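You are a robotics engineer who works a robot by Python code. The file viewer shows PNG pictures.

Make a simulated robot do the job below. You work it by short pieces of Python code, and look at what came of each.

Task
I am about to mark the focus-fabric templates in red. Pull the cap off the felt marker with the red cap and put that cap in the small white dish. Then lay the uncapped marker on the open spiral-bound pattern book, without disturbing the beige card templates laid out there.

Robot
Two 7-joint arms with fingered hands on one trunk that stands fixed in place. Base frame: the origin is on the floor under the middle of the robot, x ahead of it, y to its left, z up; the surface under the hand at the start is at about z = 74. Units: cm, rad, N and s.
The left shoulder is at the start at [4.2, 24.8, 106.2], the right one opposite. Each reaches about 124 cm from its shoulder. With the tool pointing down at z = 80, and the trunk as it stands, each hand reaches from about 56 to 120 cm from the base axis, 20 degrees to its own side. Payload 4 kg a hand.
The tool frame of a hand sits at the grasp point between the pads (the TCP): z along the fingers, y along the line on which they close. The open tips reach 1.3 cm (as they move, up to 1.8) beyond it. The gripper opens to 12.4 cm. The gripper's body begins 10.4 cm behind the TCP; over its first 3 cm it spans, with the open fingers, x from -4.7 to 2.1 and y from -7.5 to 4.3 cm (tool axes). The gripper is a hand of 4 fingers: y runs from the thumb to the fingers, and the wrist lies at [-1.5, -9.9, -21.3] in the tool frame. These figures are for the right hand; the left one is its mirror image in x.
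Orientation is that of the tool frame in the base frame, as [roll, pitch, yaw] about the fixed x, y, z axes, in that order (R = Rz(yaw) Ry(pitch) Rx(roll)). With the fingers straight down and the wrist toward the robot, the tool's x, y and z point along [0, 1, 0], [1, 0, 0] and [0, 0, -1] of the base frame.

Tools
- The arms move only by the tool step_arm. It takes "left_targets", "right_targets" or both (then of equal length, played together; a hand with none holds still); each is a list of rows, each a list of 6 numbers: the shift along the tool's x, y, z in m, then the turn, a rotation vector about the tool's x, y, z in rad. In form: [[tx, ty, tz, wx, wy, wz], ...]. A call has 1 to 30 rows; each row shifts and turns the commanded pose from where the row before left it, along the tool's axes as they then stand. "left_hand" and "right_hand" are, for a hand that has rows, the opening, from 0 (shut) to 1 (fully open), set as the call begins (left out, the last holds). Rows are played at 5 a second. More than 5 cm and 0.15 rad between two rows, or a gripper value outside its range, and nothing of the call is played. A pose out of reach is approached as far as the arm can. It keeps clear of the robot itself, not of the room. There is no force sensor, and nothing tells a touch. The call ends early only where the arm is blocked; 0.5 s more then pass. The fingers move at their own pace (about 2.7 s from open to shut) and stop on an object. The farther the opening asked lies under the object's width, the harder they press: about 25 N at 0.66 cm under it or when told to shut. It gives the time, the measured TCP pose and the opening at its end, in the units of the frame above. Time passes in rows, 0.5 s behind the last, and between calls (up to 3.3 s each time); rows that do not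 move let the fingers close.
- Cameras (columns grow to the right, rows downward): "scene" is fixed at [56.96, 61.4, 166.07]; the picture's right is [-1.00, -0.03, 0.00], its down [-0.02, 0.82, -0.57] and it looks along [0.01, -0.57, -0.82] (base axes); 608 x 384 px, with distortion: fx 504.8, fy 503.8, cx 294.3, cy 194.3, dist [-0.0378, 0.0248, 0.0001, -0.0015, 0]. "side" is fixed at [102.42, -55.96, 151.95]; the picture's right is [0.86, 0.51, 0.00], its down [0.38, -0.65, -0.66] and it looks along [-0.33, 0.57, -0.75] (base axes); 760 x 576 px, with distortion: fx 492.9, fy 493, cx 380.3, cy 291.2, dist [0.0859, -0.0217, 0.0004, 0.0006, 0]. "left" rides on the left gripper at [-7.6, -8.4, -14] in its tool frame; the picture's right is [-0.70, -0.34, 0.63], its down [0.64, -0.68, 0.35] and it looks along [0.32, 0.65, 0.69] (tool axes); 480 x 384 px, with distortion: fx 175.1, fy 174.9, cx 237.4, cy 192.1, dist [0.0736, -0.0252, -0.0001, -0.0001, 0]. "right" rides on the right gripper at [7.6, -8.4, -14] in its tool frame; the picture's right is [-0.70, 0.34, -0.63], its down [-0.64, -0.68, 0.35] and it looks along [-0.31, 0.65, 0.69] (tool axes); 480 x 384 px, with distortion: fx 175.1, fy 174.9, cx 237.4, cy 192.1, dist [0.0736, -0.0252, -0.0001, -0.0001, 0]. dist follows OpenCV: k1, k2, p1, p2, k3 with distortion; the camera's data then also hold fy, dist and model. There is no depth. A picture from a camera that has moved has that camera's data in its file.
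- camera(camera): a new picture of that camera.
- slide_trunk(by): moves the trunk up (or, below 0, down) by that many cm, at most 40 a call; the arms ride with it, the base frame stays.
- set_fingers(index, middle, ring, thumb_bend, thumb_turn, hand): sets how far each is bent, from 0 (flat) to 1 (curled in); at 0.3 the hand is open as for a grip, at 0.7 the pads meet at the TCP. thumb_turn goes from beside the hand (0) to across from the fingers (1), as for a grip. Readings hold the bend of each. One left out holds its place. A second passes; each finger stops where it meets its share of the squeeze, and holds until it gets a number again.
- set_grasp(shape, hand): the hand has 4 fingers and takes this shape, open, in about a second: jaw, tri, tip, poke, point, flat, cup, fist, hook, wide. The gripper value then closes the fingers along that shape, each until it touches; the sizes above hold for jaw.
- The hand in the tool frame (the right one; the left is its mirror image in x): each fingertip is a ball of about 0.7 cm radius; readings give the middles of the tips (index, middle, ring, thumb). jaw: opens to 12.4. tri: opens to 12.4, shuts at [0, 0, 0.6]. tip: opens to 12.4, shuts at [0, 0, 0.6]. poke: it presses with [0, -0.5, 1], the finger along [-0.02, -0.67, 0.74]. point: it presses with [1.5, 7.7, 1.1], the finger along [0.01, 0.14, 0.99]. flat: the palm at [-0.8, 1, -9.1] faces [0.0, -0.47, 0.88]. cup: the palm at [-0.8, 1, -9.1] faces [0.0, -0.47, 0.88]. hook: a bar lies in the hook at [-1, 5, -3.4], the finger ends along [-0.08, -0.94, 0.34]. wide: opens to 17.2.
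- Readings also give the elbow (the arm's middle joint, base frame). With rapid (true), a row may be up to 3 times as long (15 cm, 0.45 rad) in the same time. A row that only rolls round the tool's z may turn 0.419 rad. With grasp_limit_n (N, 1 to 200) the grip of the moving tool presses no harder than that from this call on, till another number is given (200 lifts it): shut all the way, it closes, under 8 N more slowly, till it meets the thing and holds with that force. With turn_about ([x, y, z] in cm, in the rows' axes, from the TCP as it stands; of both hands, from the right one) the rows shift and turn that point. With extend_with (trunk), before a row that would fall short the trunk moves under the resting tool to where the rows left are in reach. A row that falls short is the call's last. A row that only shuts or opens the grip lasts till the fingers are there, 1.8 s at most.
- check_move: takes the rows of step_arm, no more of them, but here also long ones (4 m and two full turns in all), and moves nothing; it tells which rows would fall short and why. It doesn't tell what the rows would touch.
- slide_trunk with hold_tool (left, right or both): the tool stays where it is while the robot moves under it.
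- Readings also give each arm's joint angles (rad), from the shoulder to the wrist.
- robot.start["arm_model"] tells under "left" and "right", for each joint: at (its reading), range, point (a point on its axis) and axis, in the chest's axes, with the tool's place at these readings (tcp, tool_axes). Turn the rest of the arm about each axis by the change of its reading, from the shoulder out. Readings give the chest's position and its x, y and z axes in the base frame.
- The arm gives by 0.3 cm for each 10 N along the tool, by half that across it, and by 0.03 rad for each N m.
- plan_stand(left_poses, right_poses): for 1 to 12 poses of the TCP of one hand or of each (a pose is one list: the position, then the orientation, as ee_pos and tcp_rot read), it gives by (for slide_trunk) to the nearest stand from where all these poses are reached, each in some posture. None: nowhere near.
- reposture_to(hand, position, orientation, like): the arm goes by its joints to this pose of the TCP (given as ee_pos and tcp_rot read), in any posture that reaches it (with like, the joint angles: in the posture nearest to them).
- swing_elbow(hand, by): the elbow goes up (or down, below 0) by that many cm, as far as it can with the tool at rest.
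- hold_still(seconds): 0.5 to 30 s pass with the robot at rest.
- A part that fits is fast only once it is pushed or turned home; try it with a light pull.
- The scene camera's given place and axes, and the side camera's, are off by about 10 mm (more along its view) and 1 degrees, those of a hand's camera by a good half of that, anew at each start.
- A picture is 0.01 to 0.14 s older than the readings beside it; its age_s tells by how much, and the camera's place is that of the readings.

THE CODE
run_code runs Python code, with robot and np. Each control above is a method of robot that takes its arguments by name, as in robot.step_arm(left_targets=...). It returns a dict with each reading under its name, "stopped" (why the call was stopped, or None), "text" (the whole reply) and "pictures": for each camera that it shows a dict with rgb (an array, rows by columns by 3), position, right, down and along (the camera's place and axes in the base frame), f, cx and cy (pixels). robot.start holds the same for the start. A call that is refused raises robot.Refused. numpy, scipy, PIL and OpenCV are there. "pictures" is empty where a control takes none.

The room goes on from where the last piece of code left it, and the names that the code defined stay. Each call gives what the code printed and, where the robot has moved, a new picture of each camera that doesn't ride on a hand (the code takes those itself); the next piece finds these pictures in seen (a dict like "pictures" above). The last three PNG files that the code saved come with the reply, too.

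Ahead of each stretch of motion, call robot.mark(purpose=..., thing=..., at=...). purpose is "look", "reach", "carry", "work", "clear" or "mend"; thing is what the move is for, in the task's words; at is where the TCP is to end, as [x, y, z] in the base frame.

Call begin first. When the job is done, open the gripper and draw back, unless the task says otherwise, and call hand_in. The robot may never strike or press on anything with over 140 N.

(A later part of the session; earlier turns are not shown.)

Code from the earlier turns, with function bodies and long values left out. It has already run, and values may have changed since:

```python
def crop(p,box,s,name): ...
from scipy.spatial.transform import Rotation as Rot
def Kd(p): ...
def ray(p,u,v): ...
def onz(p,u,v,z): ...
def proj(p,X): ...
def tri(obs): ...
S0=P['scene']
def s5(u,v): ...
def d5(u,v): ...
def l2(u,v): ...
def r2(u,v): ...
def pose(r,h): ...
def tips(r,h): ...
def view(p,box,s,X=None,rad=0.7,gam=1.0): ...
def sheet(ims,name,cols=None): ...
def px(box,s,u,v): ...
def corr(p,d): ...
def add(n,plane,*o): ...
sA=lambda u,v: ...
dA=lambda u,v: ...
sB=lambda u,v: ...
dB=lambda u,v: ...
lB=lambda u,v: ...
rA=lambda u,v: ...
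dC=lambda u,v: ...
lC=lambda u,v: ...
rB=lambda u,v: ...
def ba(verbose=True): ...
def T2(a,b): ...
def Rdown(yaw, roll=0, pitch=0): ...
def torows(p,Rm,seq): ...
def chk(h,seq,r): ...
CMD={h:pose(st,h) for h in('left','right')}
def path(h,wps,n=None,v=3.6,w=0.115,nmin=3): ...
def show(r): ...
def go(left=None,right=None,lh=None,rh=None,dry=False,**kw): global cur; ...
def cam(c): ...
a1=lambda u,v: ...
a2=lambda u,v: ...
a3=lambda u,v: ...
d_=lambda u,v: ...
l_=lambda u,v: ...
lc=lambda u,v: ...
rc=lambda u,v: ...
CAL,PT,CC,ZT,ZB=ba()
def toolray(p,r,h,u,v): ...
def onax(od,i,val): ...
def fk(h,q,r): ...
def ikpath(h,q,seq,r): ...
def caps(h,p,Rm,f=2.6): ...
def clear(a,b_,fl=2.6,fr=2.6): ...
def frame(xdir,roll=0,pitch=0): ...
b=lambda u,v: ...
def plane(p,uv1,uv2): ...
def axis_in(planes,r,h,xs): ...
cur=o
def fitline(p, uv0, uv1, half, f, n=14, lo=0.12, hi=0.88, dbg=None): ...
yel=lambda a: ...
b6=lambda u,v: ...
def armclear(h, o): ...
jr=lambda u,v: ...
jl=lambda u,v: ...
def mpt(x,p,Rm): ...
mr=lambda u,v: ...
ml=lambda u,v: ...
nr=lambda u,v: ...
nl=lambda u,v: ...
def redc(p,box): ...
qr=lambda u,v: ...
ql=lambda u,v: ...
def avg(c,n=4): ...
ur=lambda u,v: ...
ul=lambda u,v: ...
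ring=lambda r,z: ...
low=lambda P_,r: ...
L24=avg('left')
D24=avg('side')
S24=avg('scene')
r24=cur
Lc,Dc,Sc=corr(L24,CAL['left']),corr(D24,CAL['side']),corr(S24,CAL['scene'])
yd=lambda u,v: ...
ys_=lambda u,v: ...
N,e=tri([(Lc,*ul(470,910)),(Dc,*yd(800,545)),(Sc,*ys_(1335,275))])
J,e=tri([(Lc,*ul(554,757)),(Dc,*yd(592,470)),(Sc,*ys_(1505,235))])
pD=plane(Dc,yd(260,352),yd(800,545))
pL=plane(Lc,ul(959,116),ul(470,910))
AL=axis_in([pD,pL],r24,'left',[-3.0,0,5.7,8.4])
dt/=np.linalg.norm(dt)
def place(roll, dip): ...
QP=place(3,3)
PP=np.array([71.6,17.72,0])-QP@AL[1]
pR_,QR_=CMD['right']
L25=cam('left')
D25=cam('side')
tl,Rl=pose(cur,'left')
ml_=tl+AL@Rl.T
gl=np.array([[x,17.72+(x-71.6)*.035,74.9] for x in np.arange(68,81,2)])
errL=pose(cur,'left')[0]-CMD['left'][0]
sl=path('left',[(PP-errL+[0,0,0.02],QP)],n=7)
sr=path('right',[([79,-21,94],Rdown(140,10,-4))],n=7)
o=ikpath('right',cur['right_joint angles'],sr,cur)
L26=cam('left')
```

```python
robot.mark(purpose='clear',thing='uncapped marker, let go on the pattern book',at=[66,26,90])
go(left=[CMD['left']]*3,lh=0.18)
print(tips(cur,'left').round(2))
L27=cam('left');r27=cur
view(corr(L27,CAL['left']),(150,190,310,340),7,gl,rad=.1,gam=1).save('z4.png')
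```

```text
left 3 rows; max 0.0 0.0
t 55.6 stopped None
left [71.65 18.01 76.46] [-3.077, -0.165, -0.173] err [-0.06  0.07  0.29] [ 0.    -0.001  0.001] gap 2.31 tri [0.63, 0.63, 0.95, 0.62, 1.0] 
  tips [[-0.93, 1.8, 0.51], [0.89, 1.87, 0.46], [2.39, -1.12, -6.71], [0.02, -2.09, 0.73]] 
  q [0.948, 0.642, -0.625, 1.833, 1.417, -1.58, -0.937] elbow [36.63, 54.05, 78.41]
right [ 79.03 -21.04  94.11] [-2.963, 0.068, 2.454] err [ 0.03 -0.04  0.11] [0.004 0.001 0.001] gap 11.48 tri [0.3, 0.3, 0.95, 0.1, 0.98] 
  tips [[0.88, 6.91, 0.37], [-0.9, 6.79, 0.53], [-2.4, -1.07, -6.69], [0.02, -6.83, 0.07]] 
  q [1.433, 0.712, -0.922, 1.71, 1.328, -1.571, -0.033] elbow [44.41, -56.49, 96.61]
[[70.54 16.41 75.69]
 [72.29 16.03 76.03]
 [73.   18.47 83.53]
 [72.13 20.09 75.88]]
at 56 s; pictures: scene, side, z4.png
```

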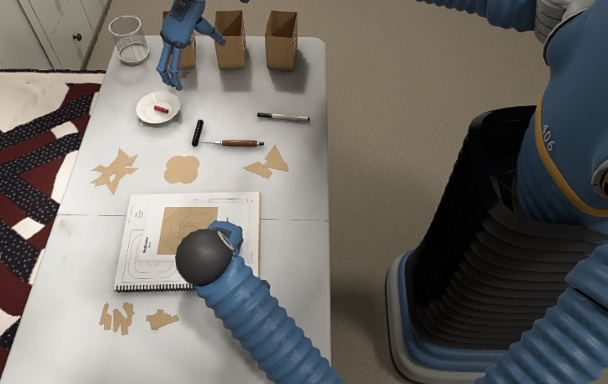

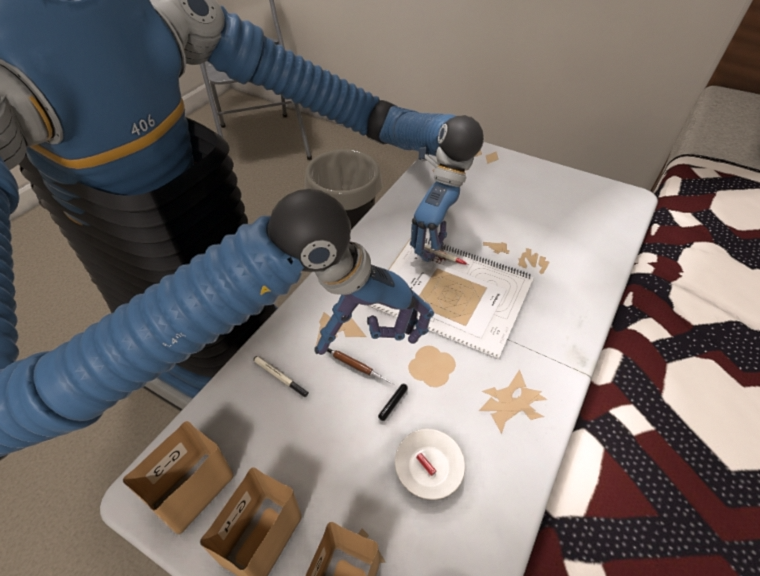

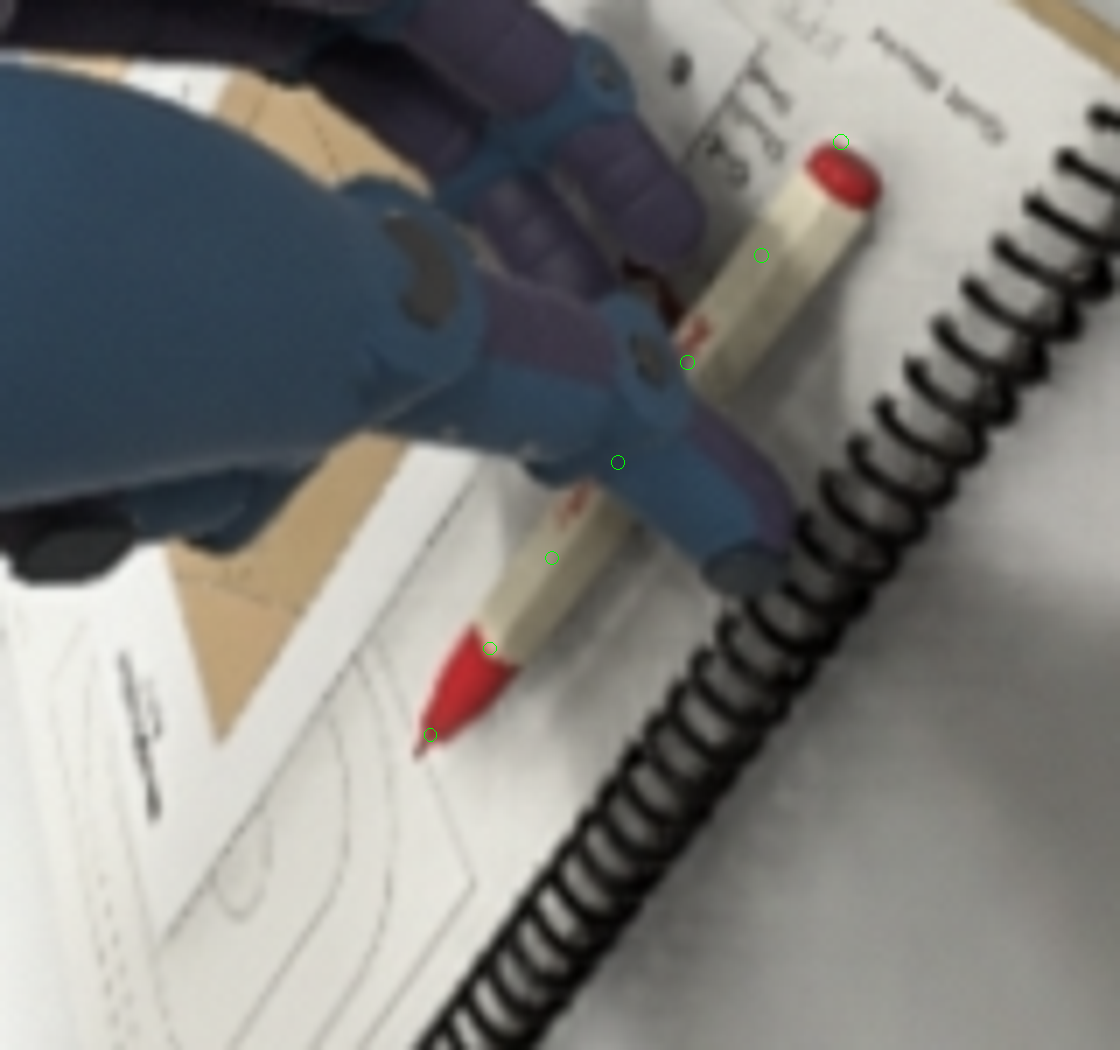

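```python
p,Q=CMD['left']
robot.mark(purpose='clear',thing='uncapped marker on the pattern book',at=[61,34,93])
s_=path('left',[(p+[0,0,4.5],Q),([61,34,93],Rdown(10,0,3))],n=14)
k=next(i for i,(a,b_) in enumerate(s_) if a[2]>p[2]+3.5)+1
print(k,[a.round(1).tolist() for a,b_ in s_[:k]])
go(left=path('left',[(p+[0,0,4.5],Q)],n=4))
go(left=path('left',[([68,23,87],Rdown(-3,2,7)),([61,34,93],Rdown(10,0,3))],n=9),lh=1.0)
SE,DE=avg('scene'),avg('side')
sheet([view(S0,(80,80,340,345),3),view(SE,(80,80,340,345),3)],'f_a.png')
sheet([view(DE,(355,220,555,370),5),view(DE,(385,420,475,510),8)],'f_b.png')
```

```text
3 [[71.7, 17.9, 76.6], [71.7, 17.9, 77.8], [71.7, 17.9, 79.7]]
left 4 rows; max 0.015 0.0
t 57.1 stopped None
left [71.74 18.02 80.98] [-3.077, -0.165, -0.173] err [0.03 0.08 0.31] [ 0.    -0.001  0.001] gap 2.22 tri [0.63, 0.63, 0.95, 0.63, 1.0] 
  tips [[-0.93, 1.8, 0.51], [0.89, 1.87, 0.46], [2.39, -1.12, -6.71], [-0.04, -1.84, 0.71]] 
  q [1.005, 0.637, -0.611, 1.84, 1.454, -1.628, -0.894] elbow [38.44, 53.96, 79.85]
right [ 79.03 -21.05  94.1 ] [-2.963, 0.068, 2.454] err [ 0.03 -0.05  0.1 ] [0.004 0.001 0.001] gap 11.48 tri [0.3, 0.3, 0.95, 0.1, 0.98] 
  tips [[0.88, 6.91, 0.37], [-0.9, 6.79, 0.53], [-2.4, -1.07, -6.69], [0.02, -6.83, 0.07]] 
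  q [1.433, 0.712, -0.922, 1.71, 1.328, -1.571, -0.033] elbow [44.41, -56.49, 96.61]
left 9 rows; max 0.035 0.059
t 60.1 stopped None
left [61.14 33.93 93.24] [-3.139, -0.053, 0.177] err [ 0.14 -0.07  0.24] [ 0.003  0.001 -0.002] gap 11.43 tri [0.3, 0.3, 0.95, 0.04, 0.98] 
  tips [[-0.91, 6.82, 0.5], [0.86, 6.91, 0.37], [2.39, -1.12, -6.71], [0.05, -6.9, 0.06]] 
  q [0.913, 0.948, -0.305, 2.04, 1.703, -1.67, -0.548] elbow [28.07, 66.38, 86.08]
right [ 79.01 -21.02  94.24] [-2.963, 0.07, 2.455] err [ 0.01 -0.02  0.24] [ 0.004 -0.001  0.001] gap 11.48 tri [0.3, 0.3, 0.95, 0.1, 0.98] 
  tips [[0.88, 6.91, 0.37], [-0.9, 6.79, 0.53], [-2.4, -1.07, -6.69], [0.02, -6.83, 0.07]] 
  q [1.431, 0.712, -0.922, 1.709, 1.328, -1.569, -0.035] elbow [44.49, -56.61, 96.33]
at 61 s; pictures: scene, side, f_a.png, f_b.png
```

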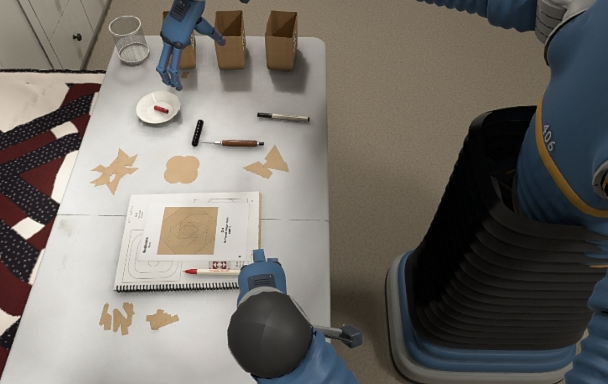

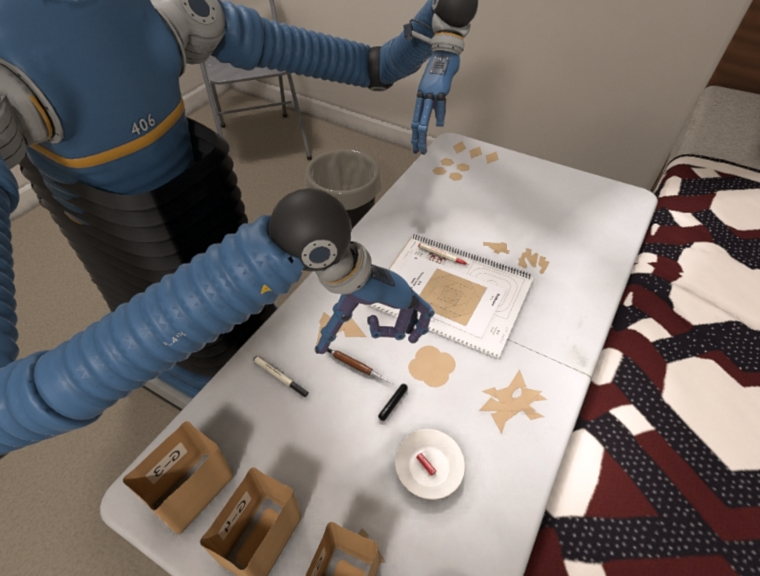

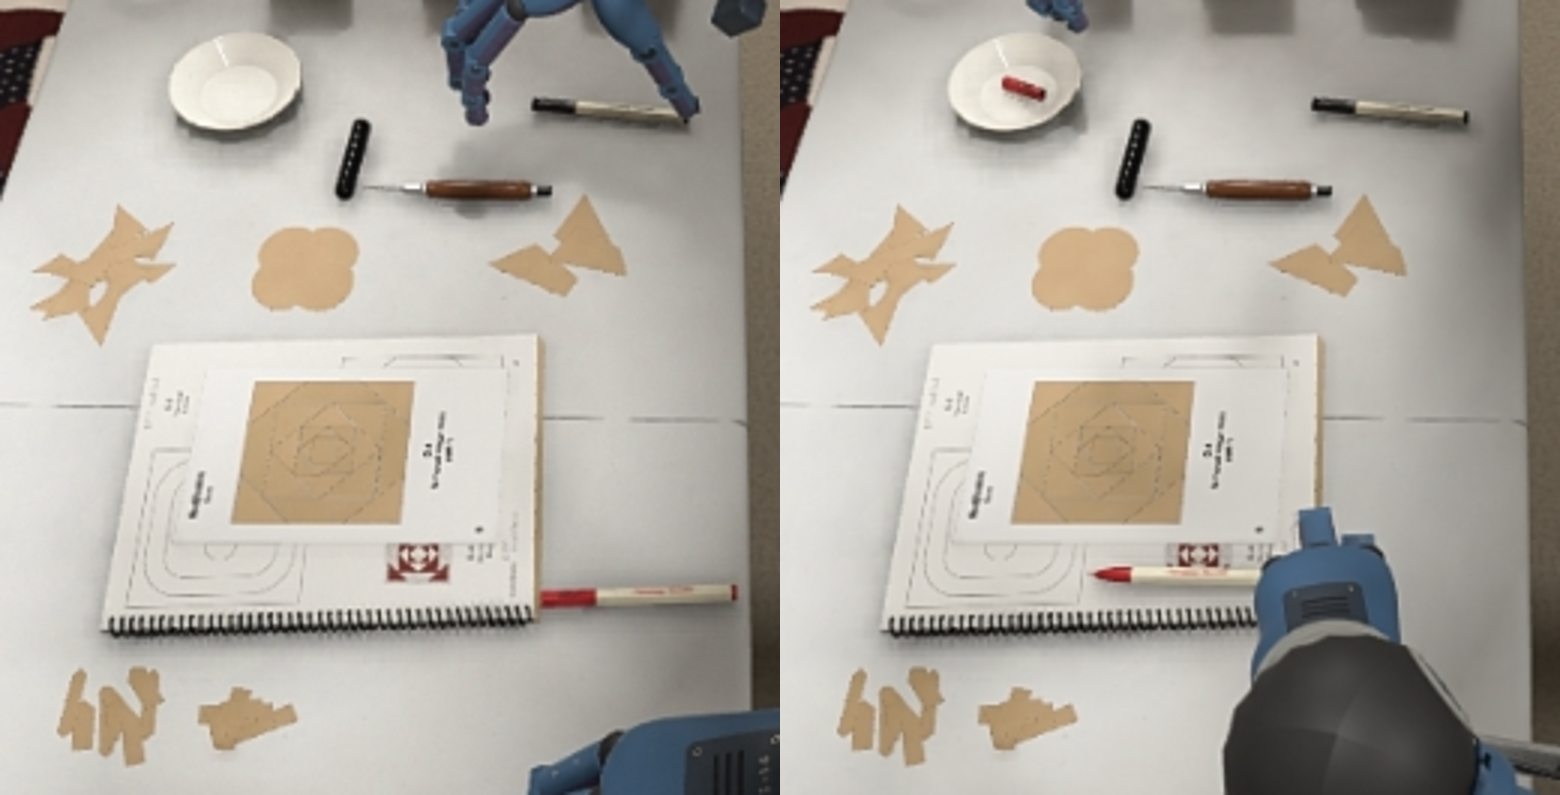

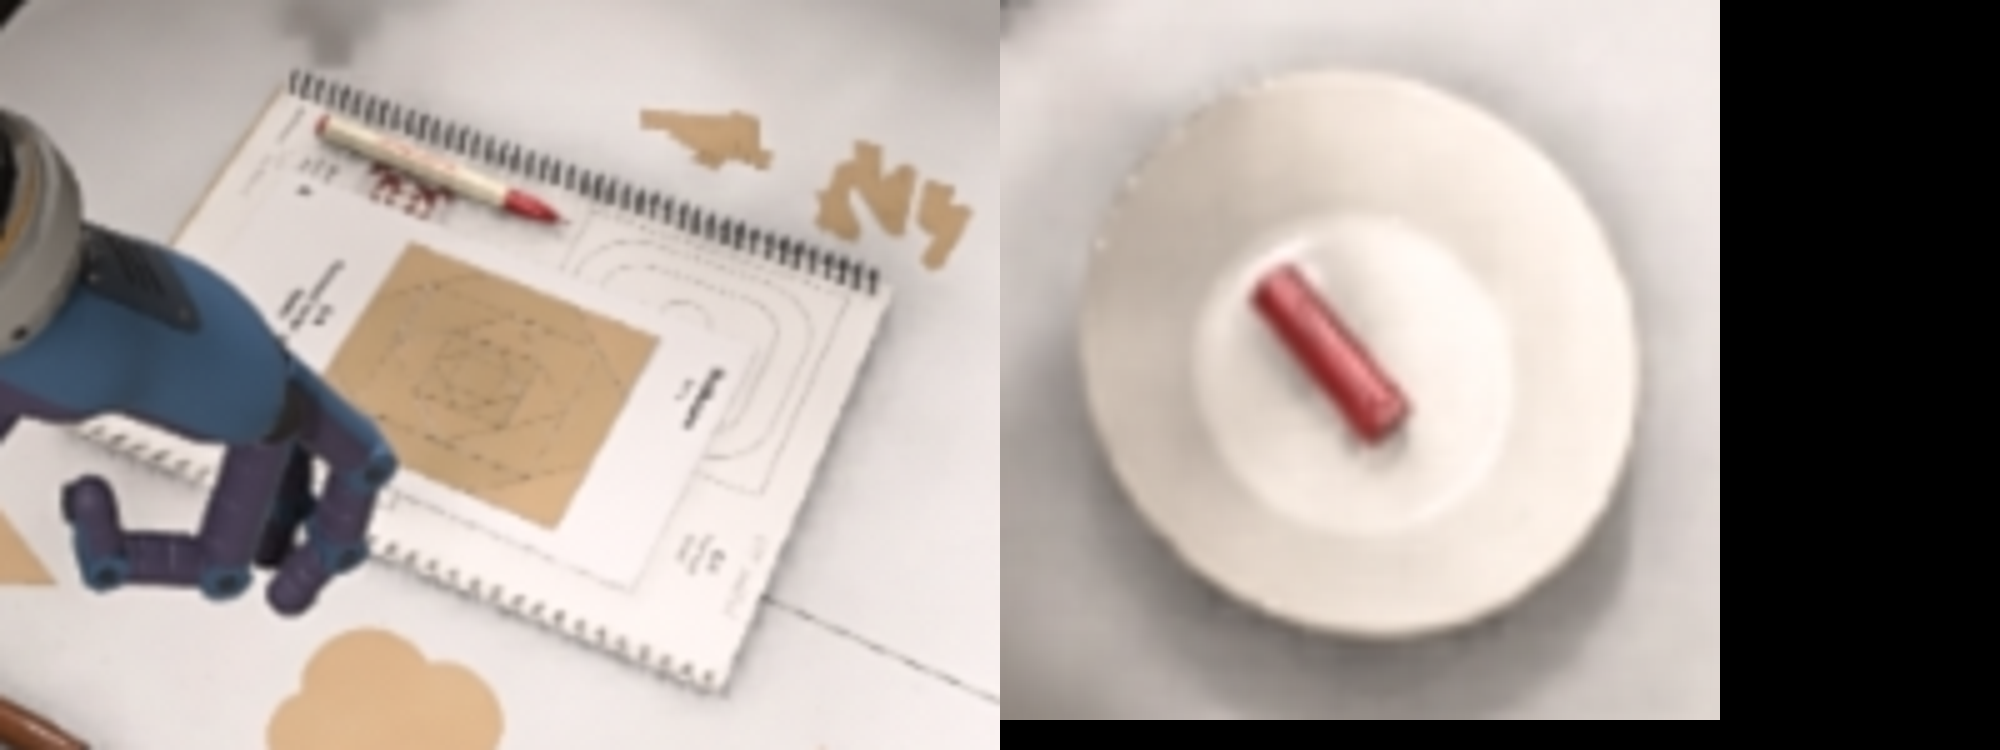

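Request:
hand_in()

```text
Handed in.
```

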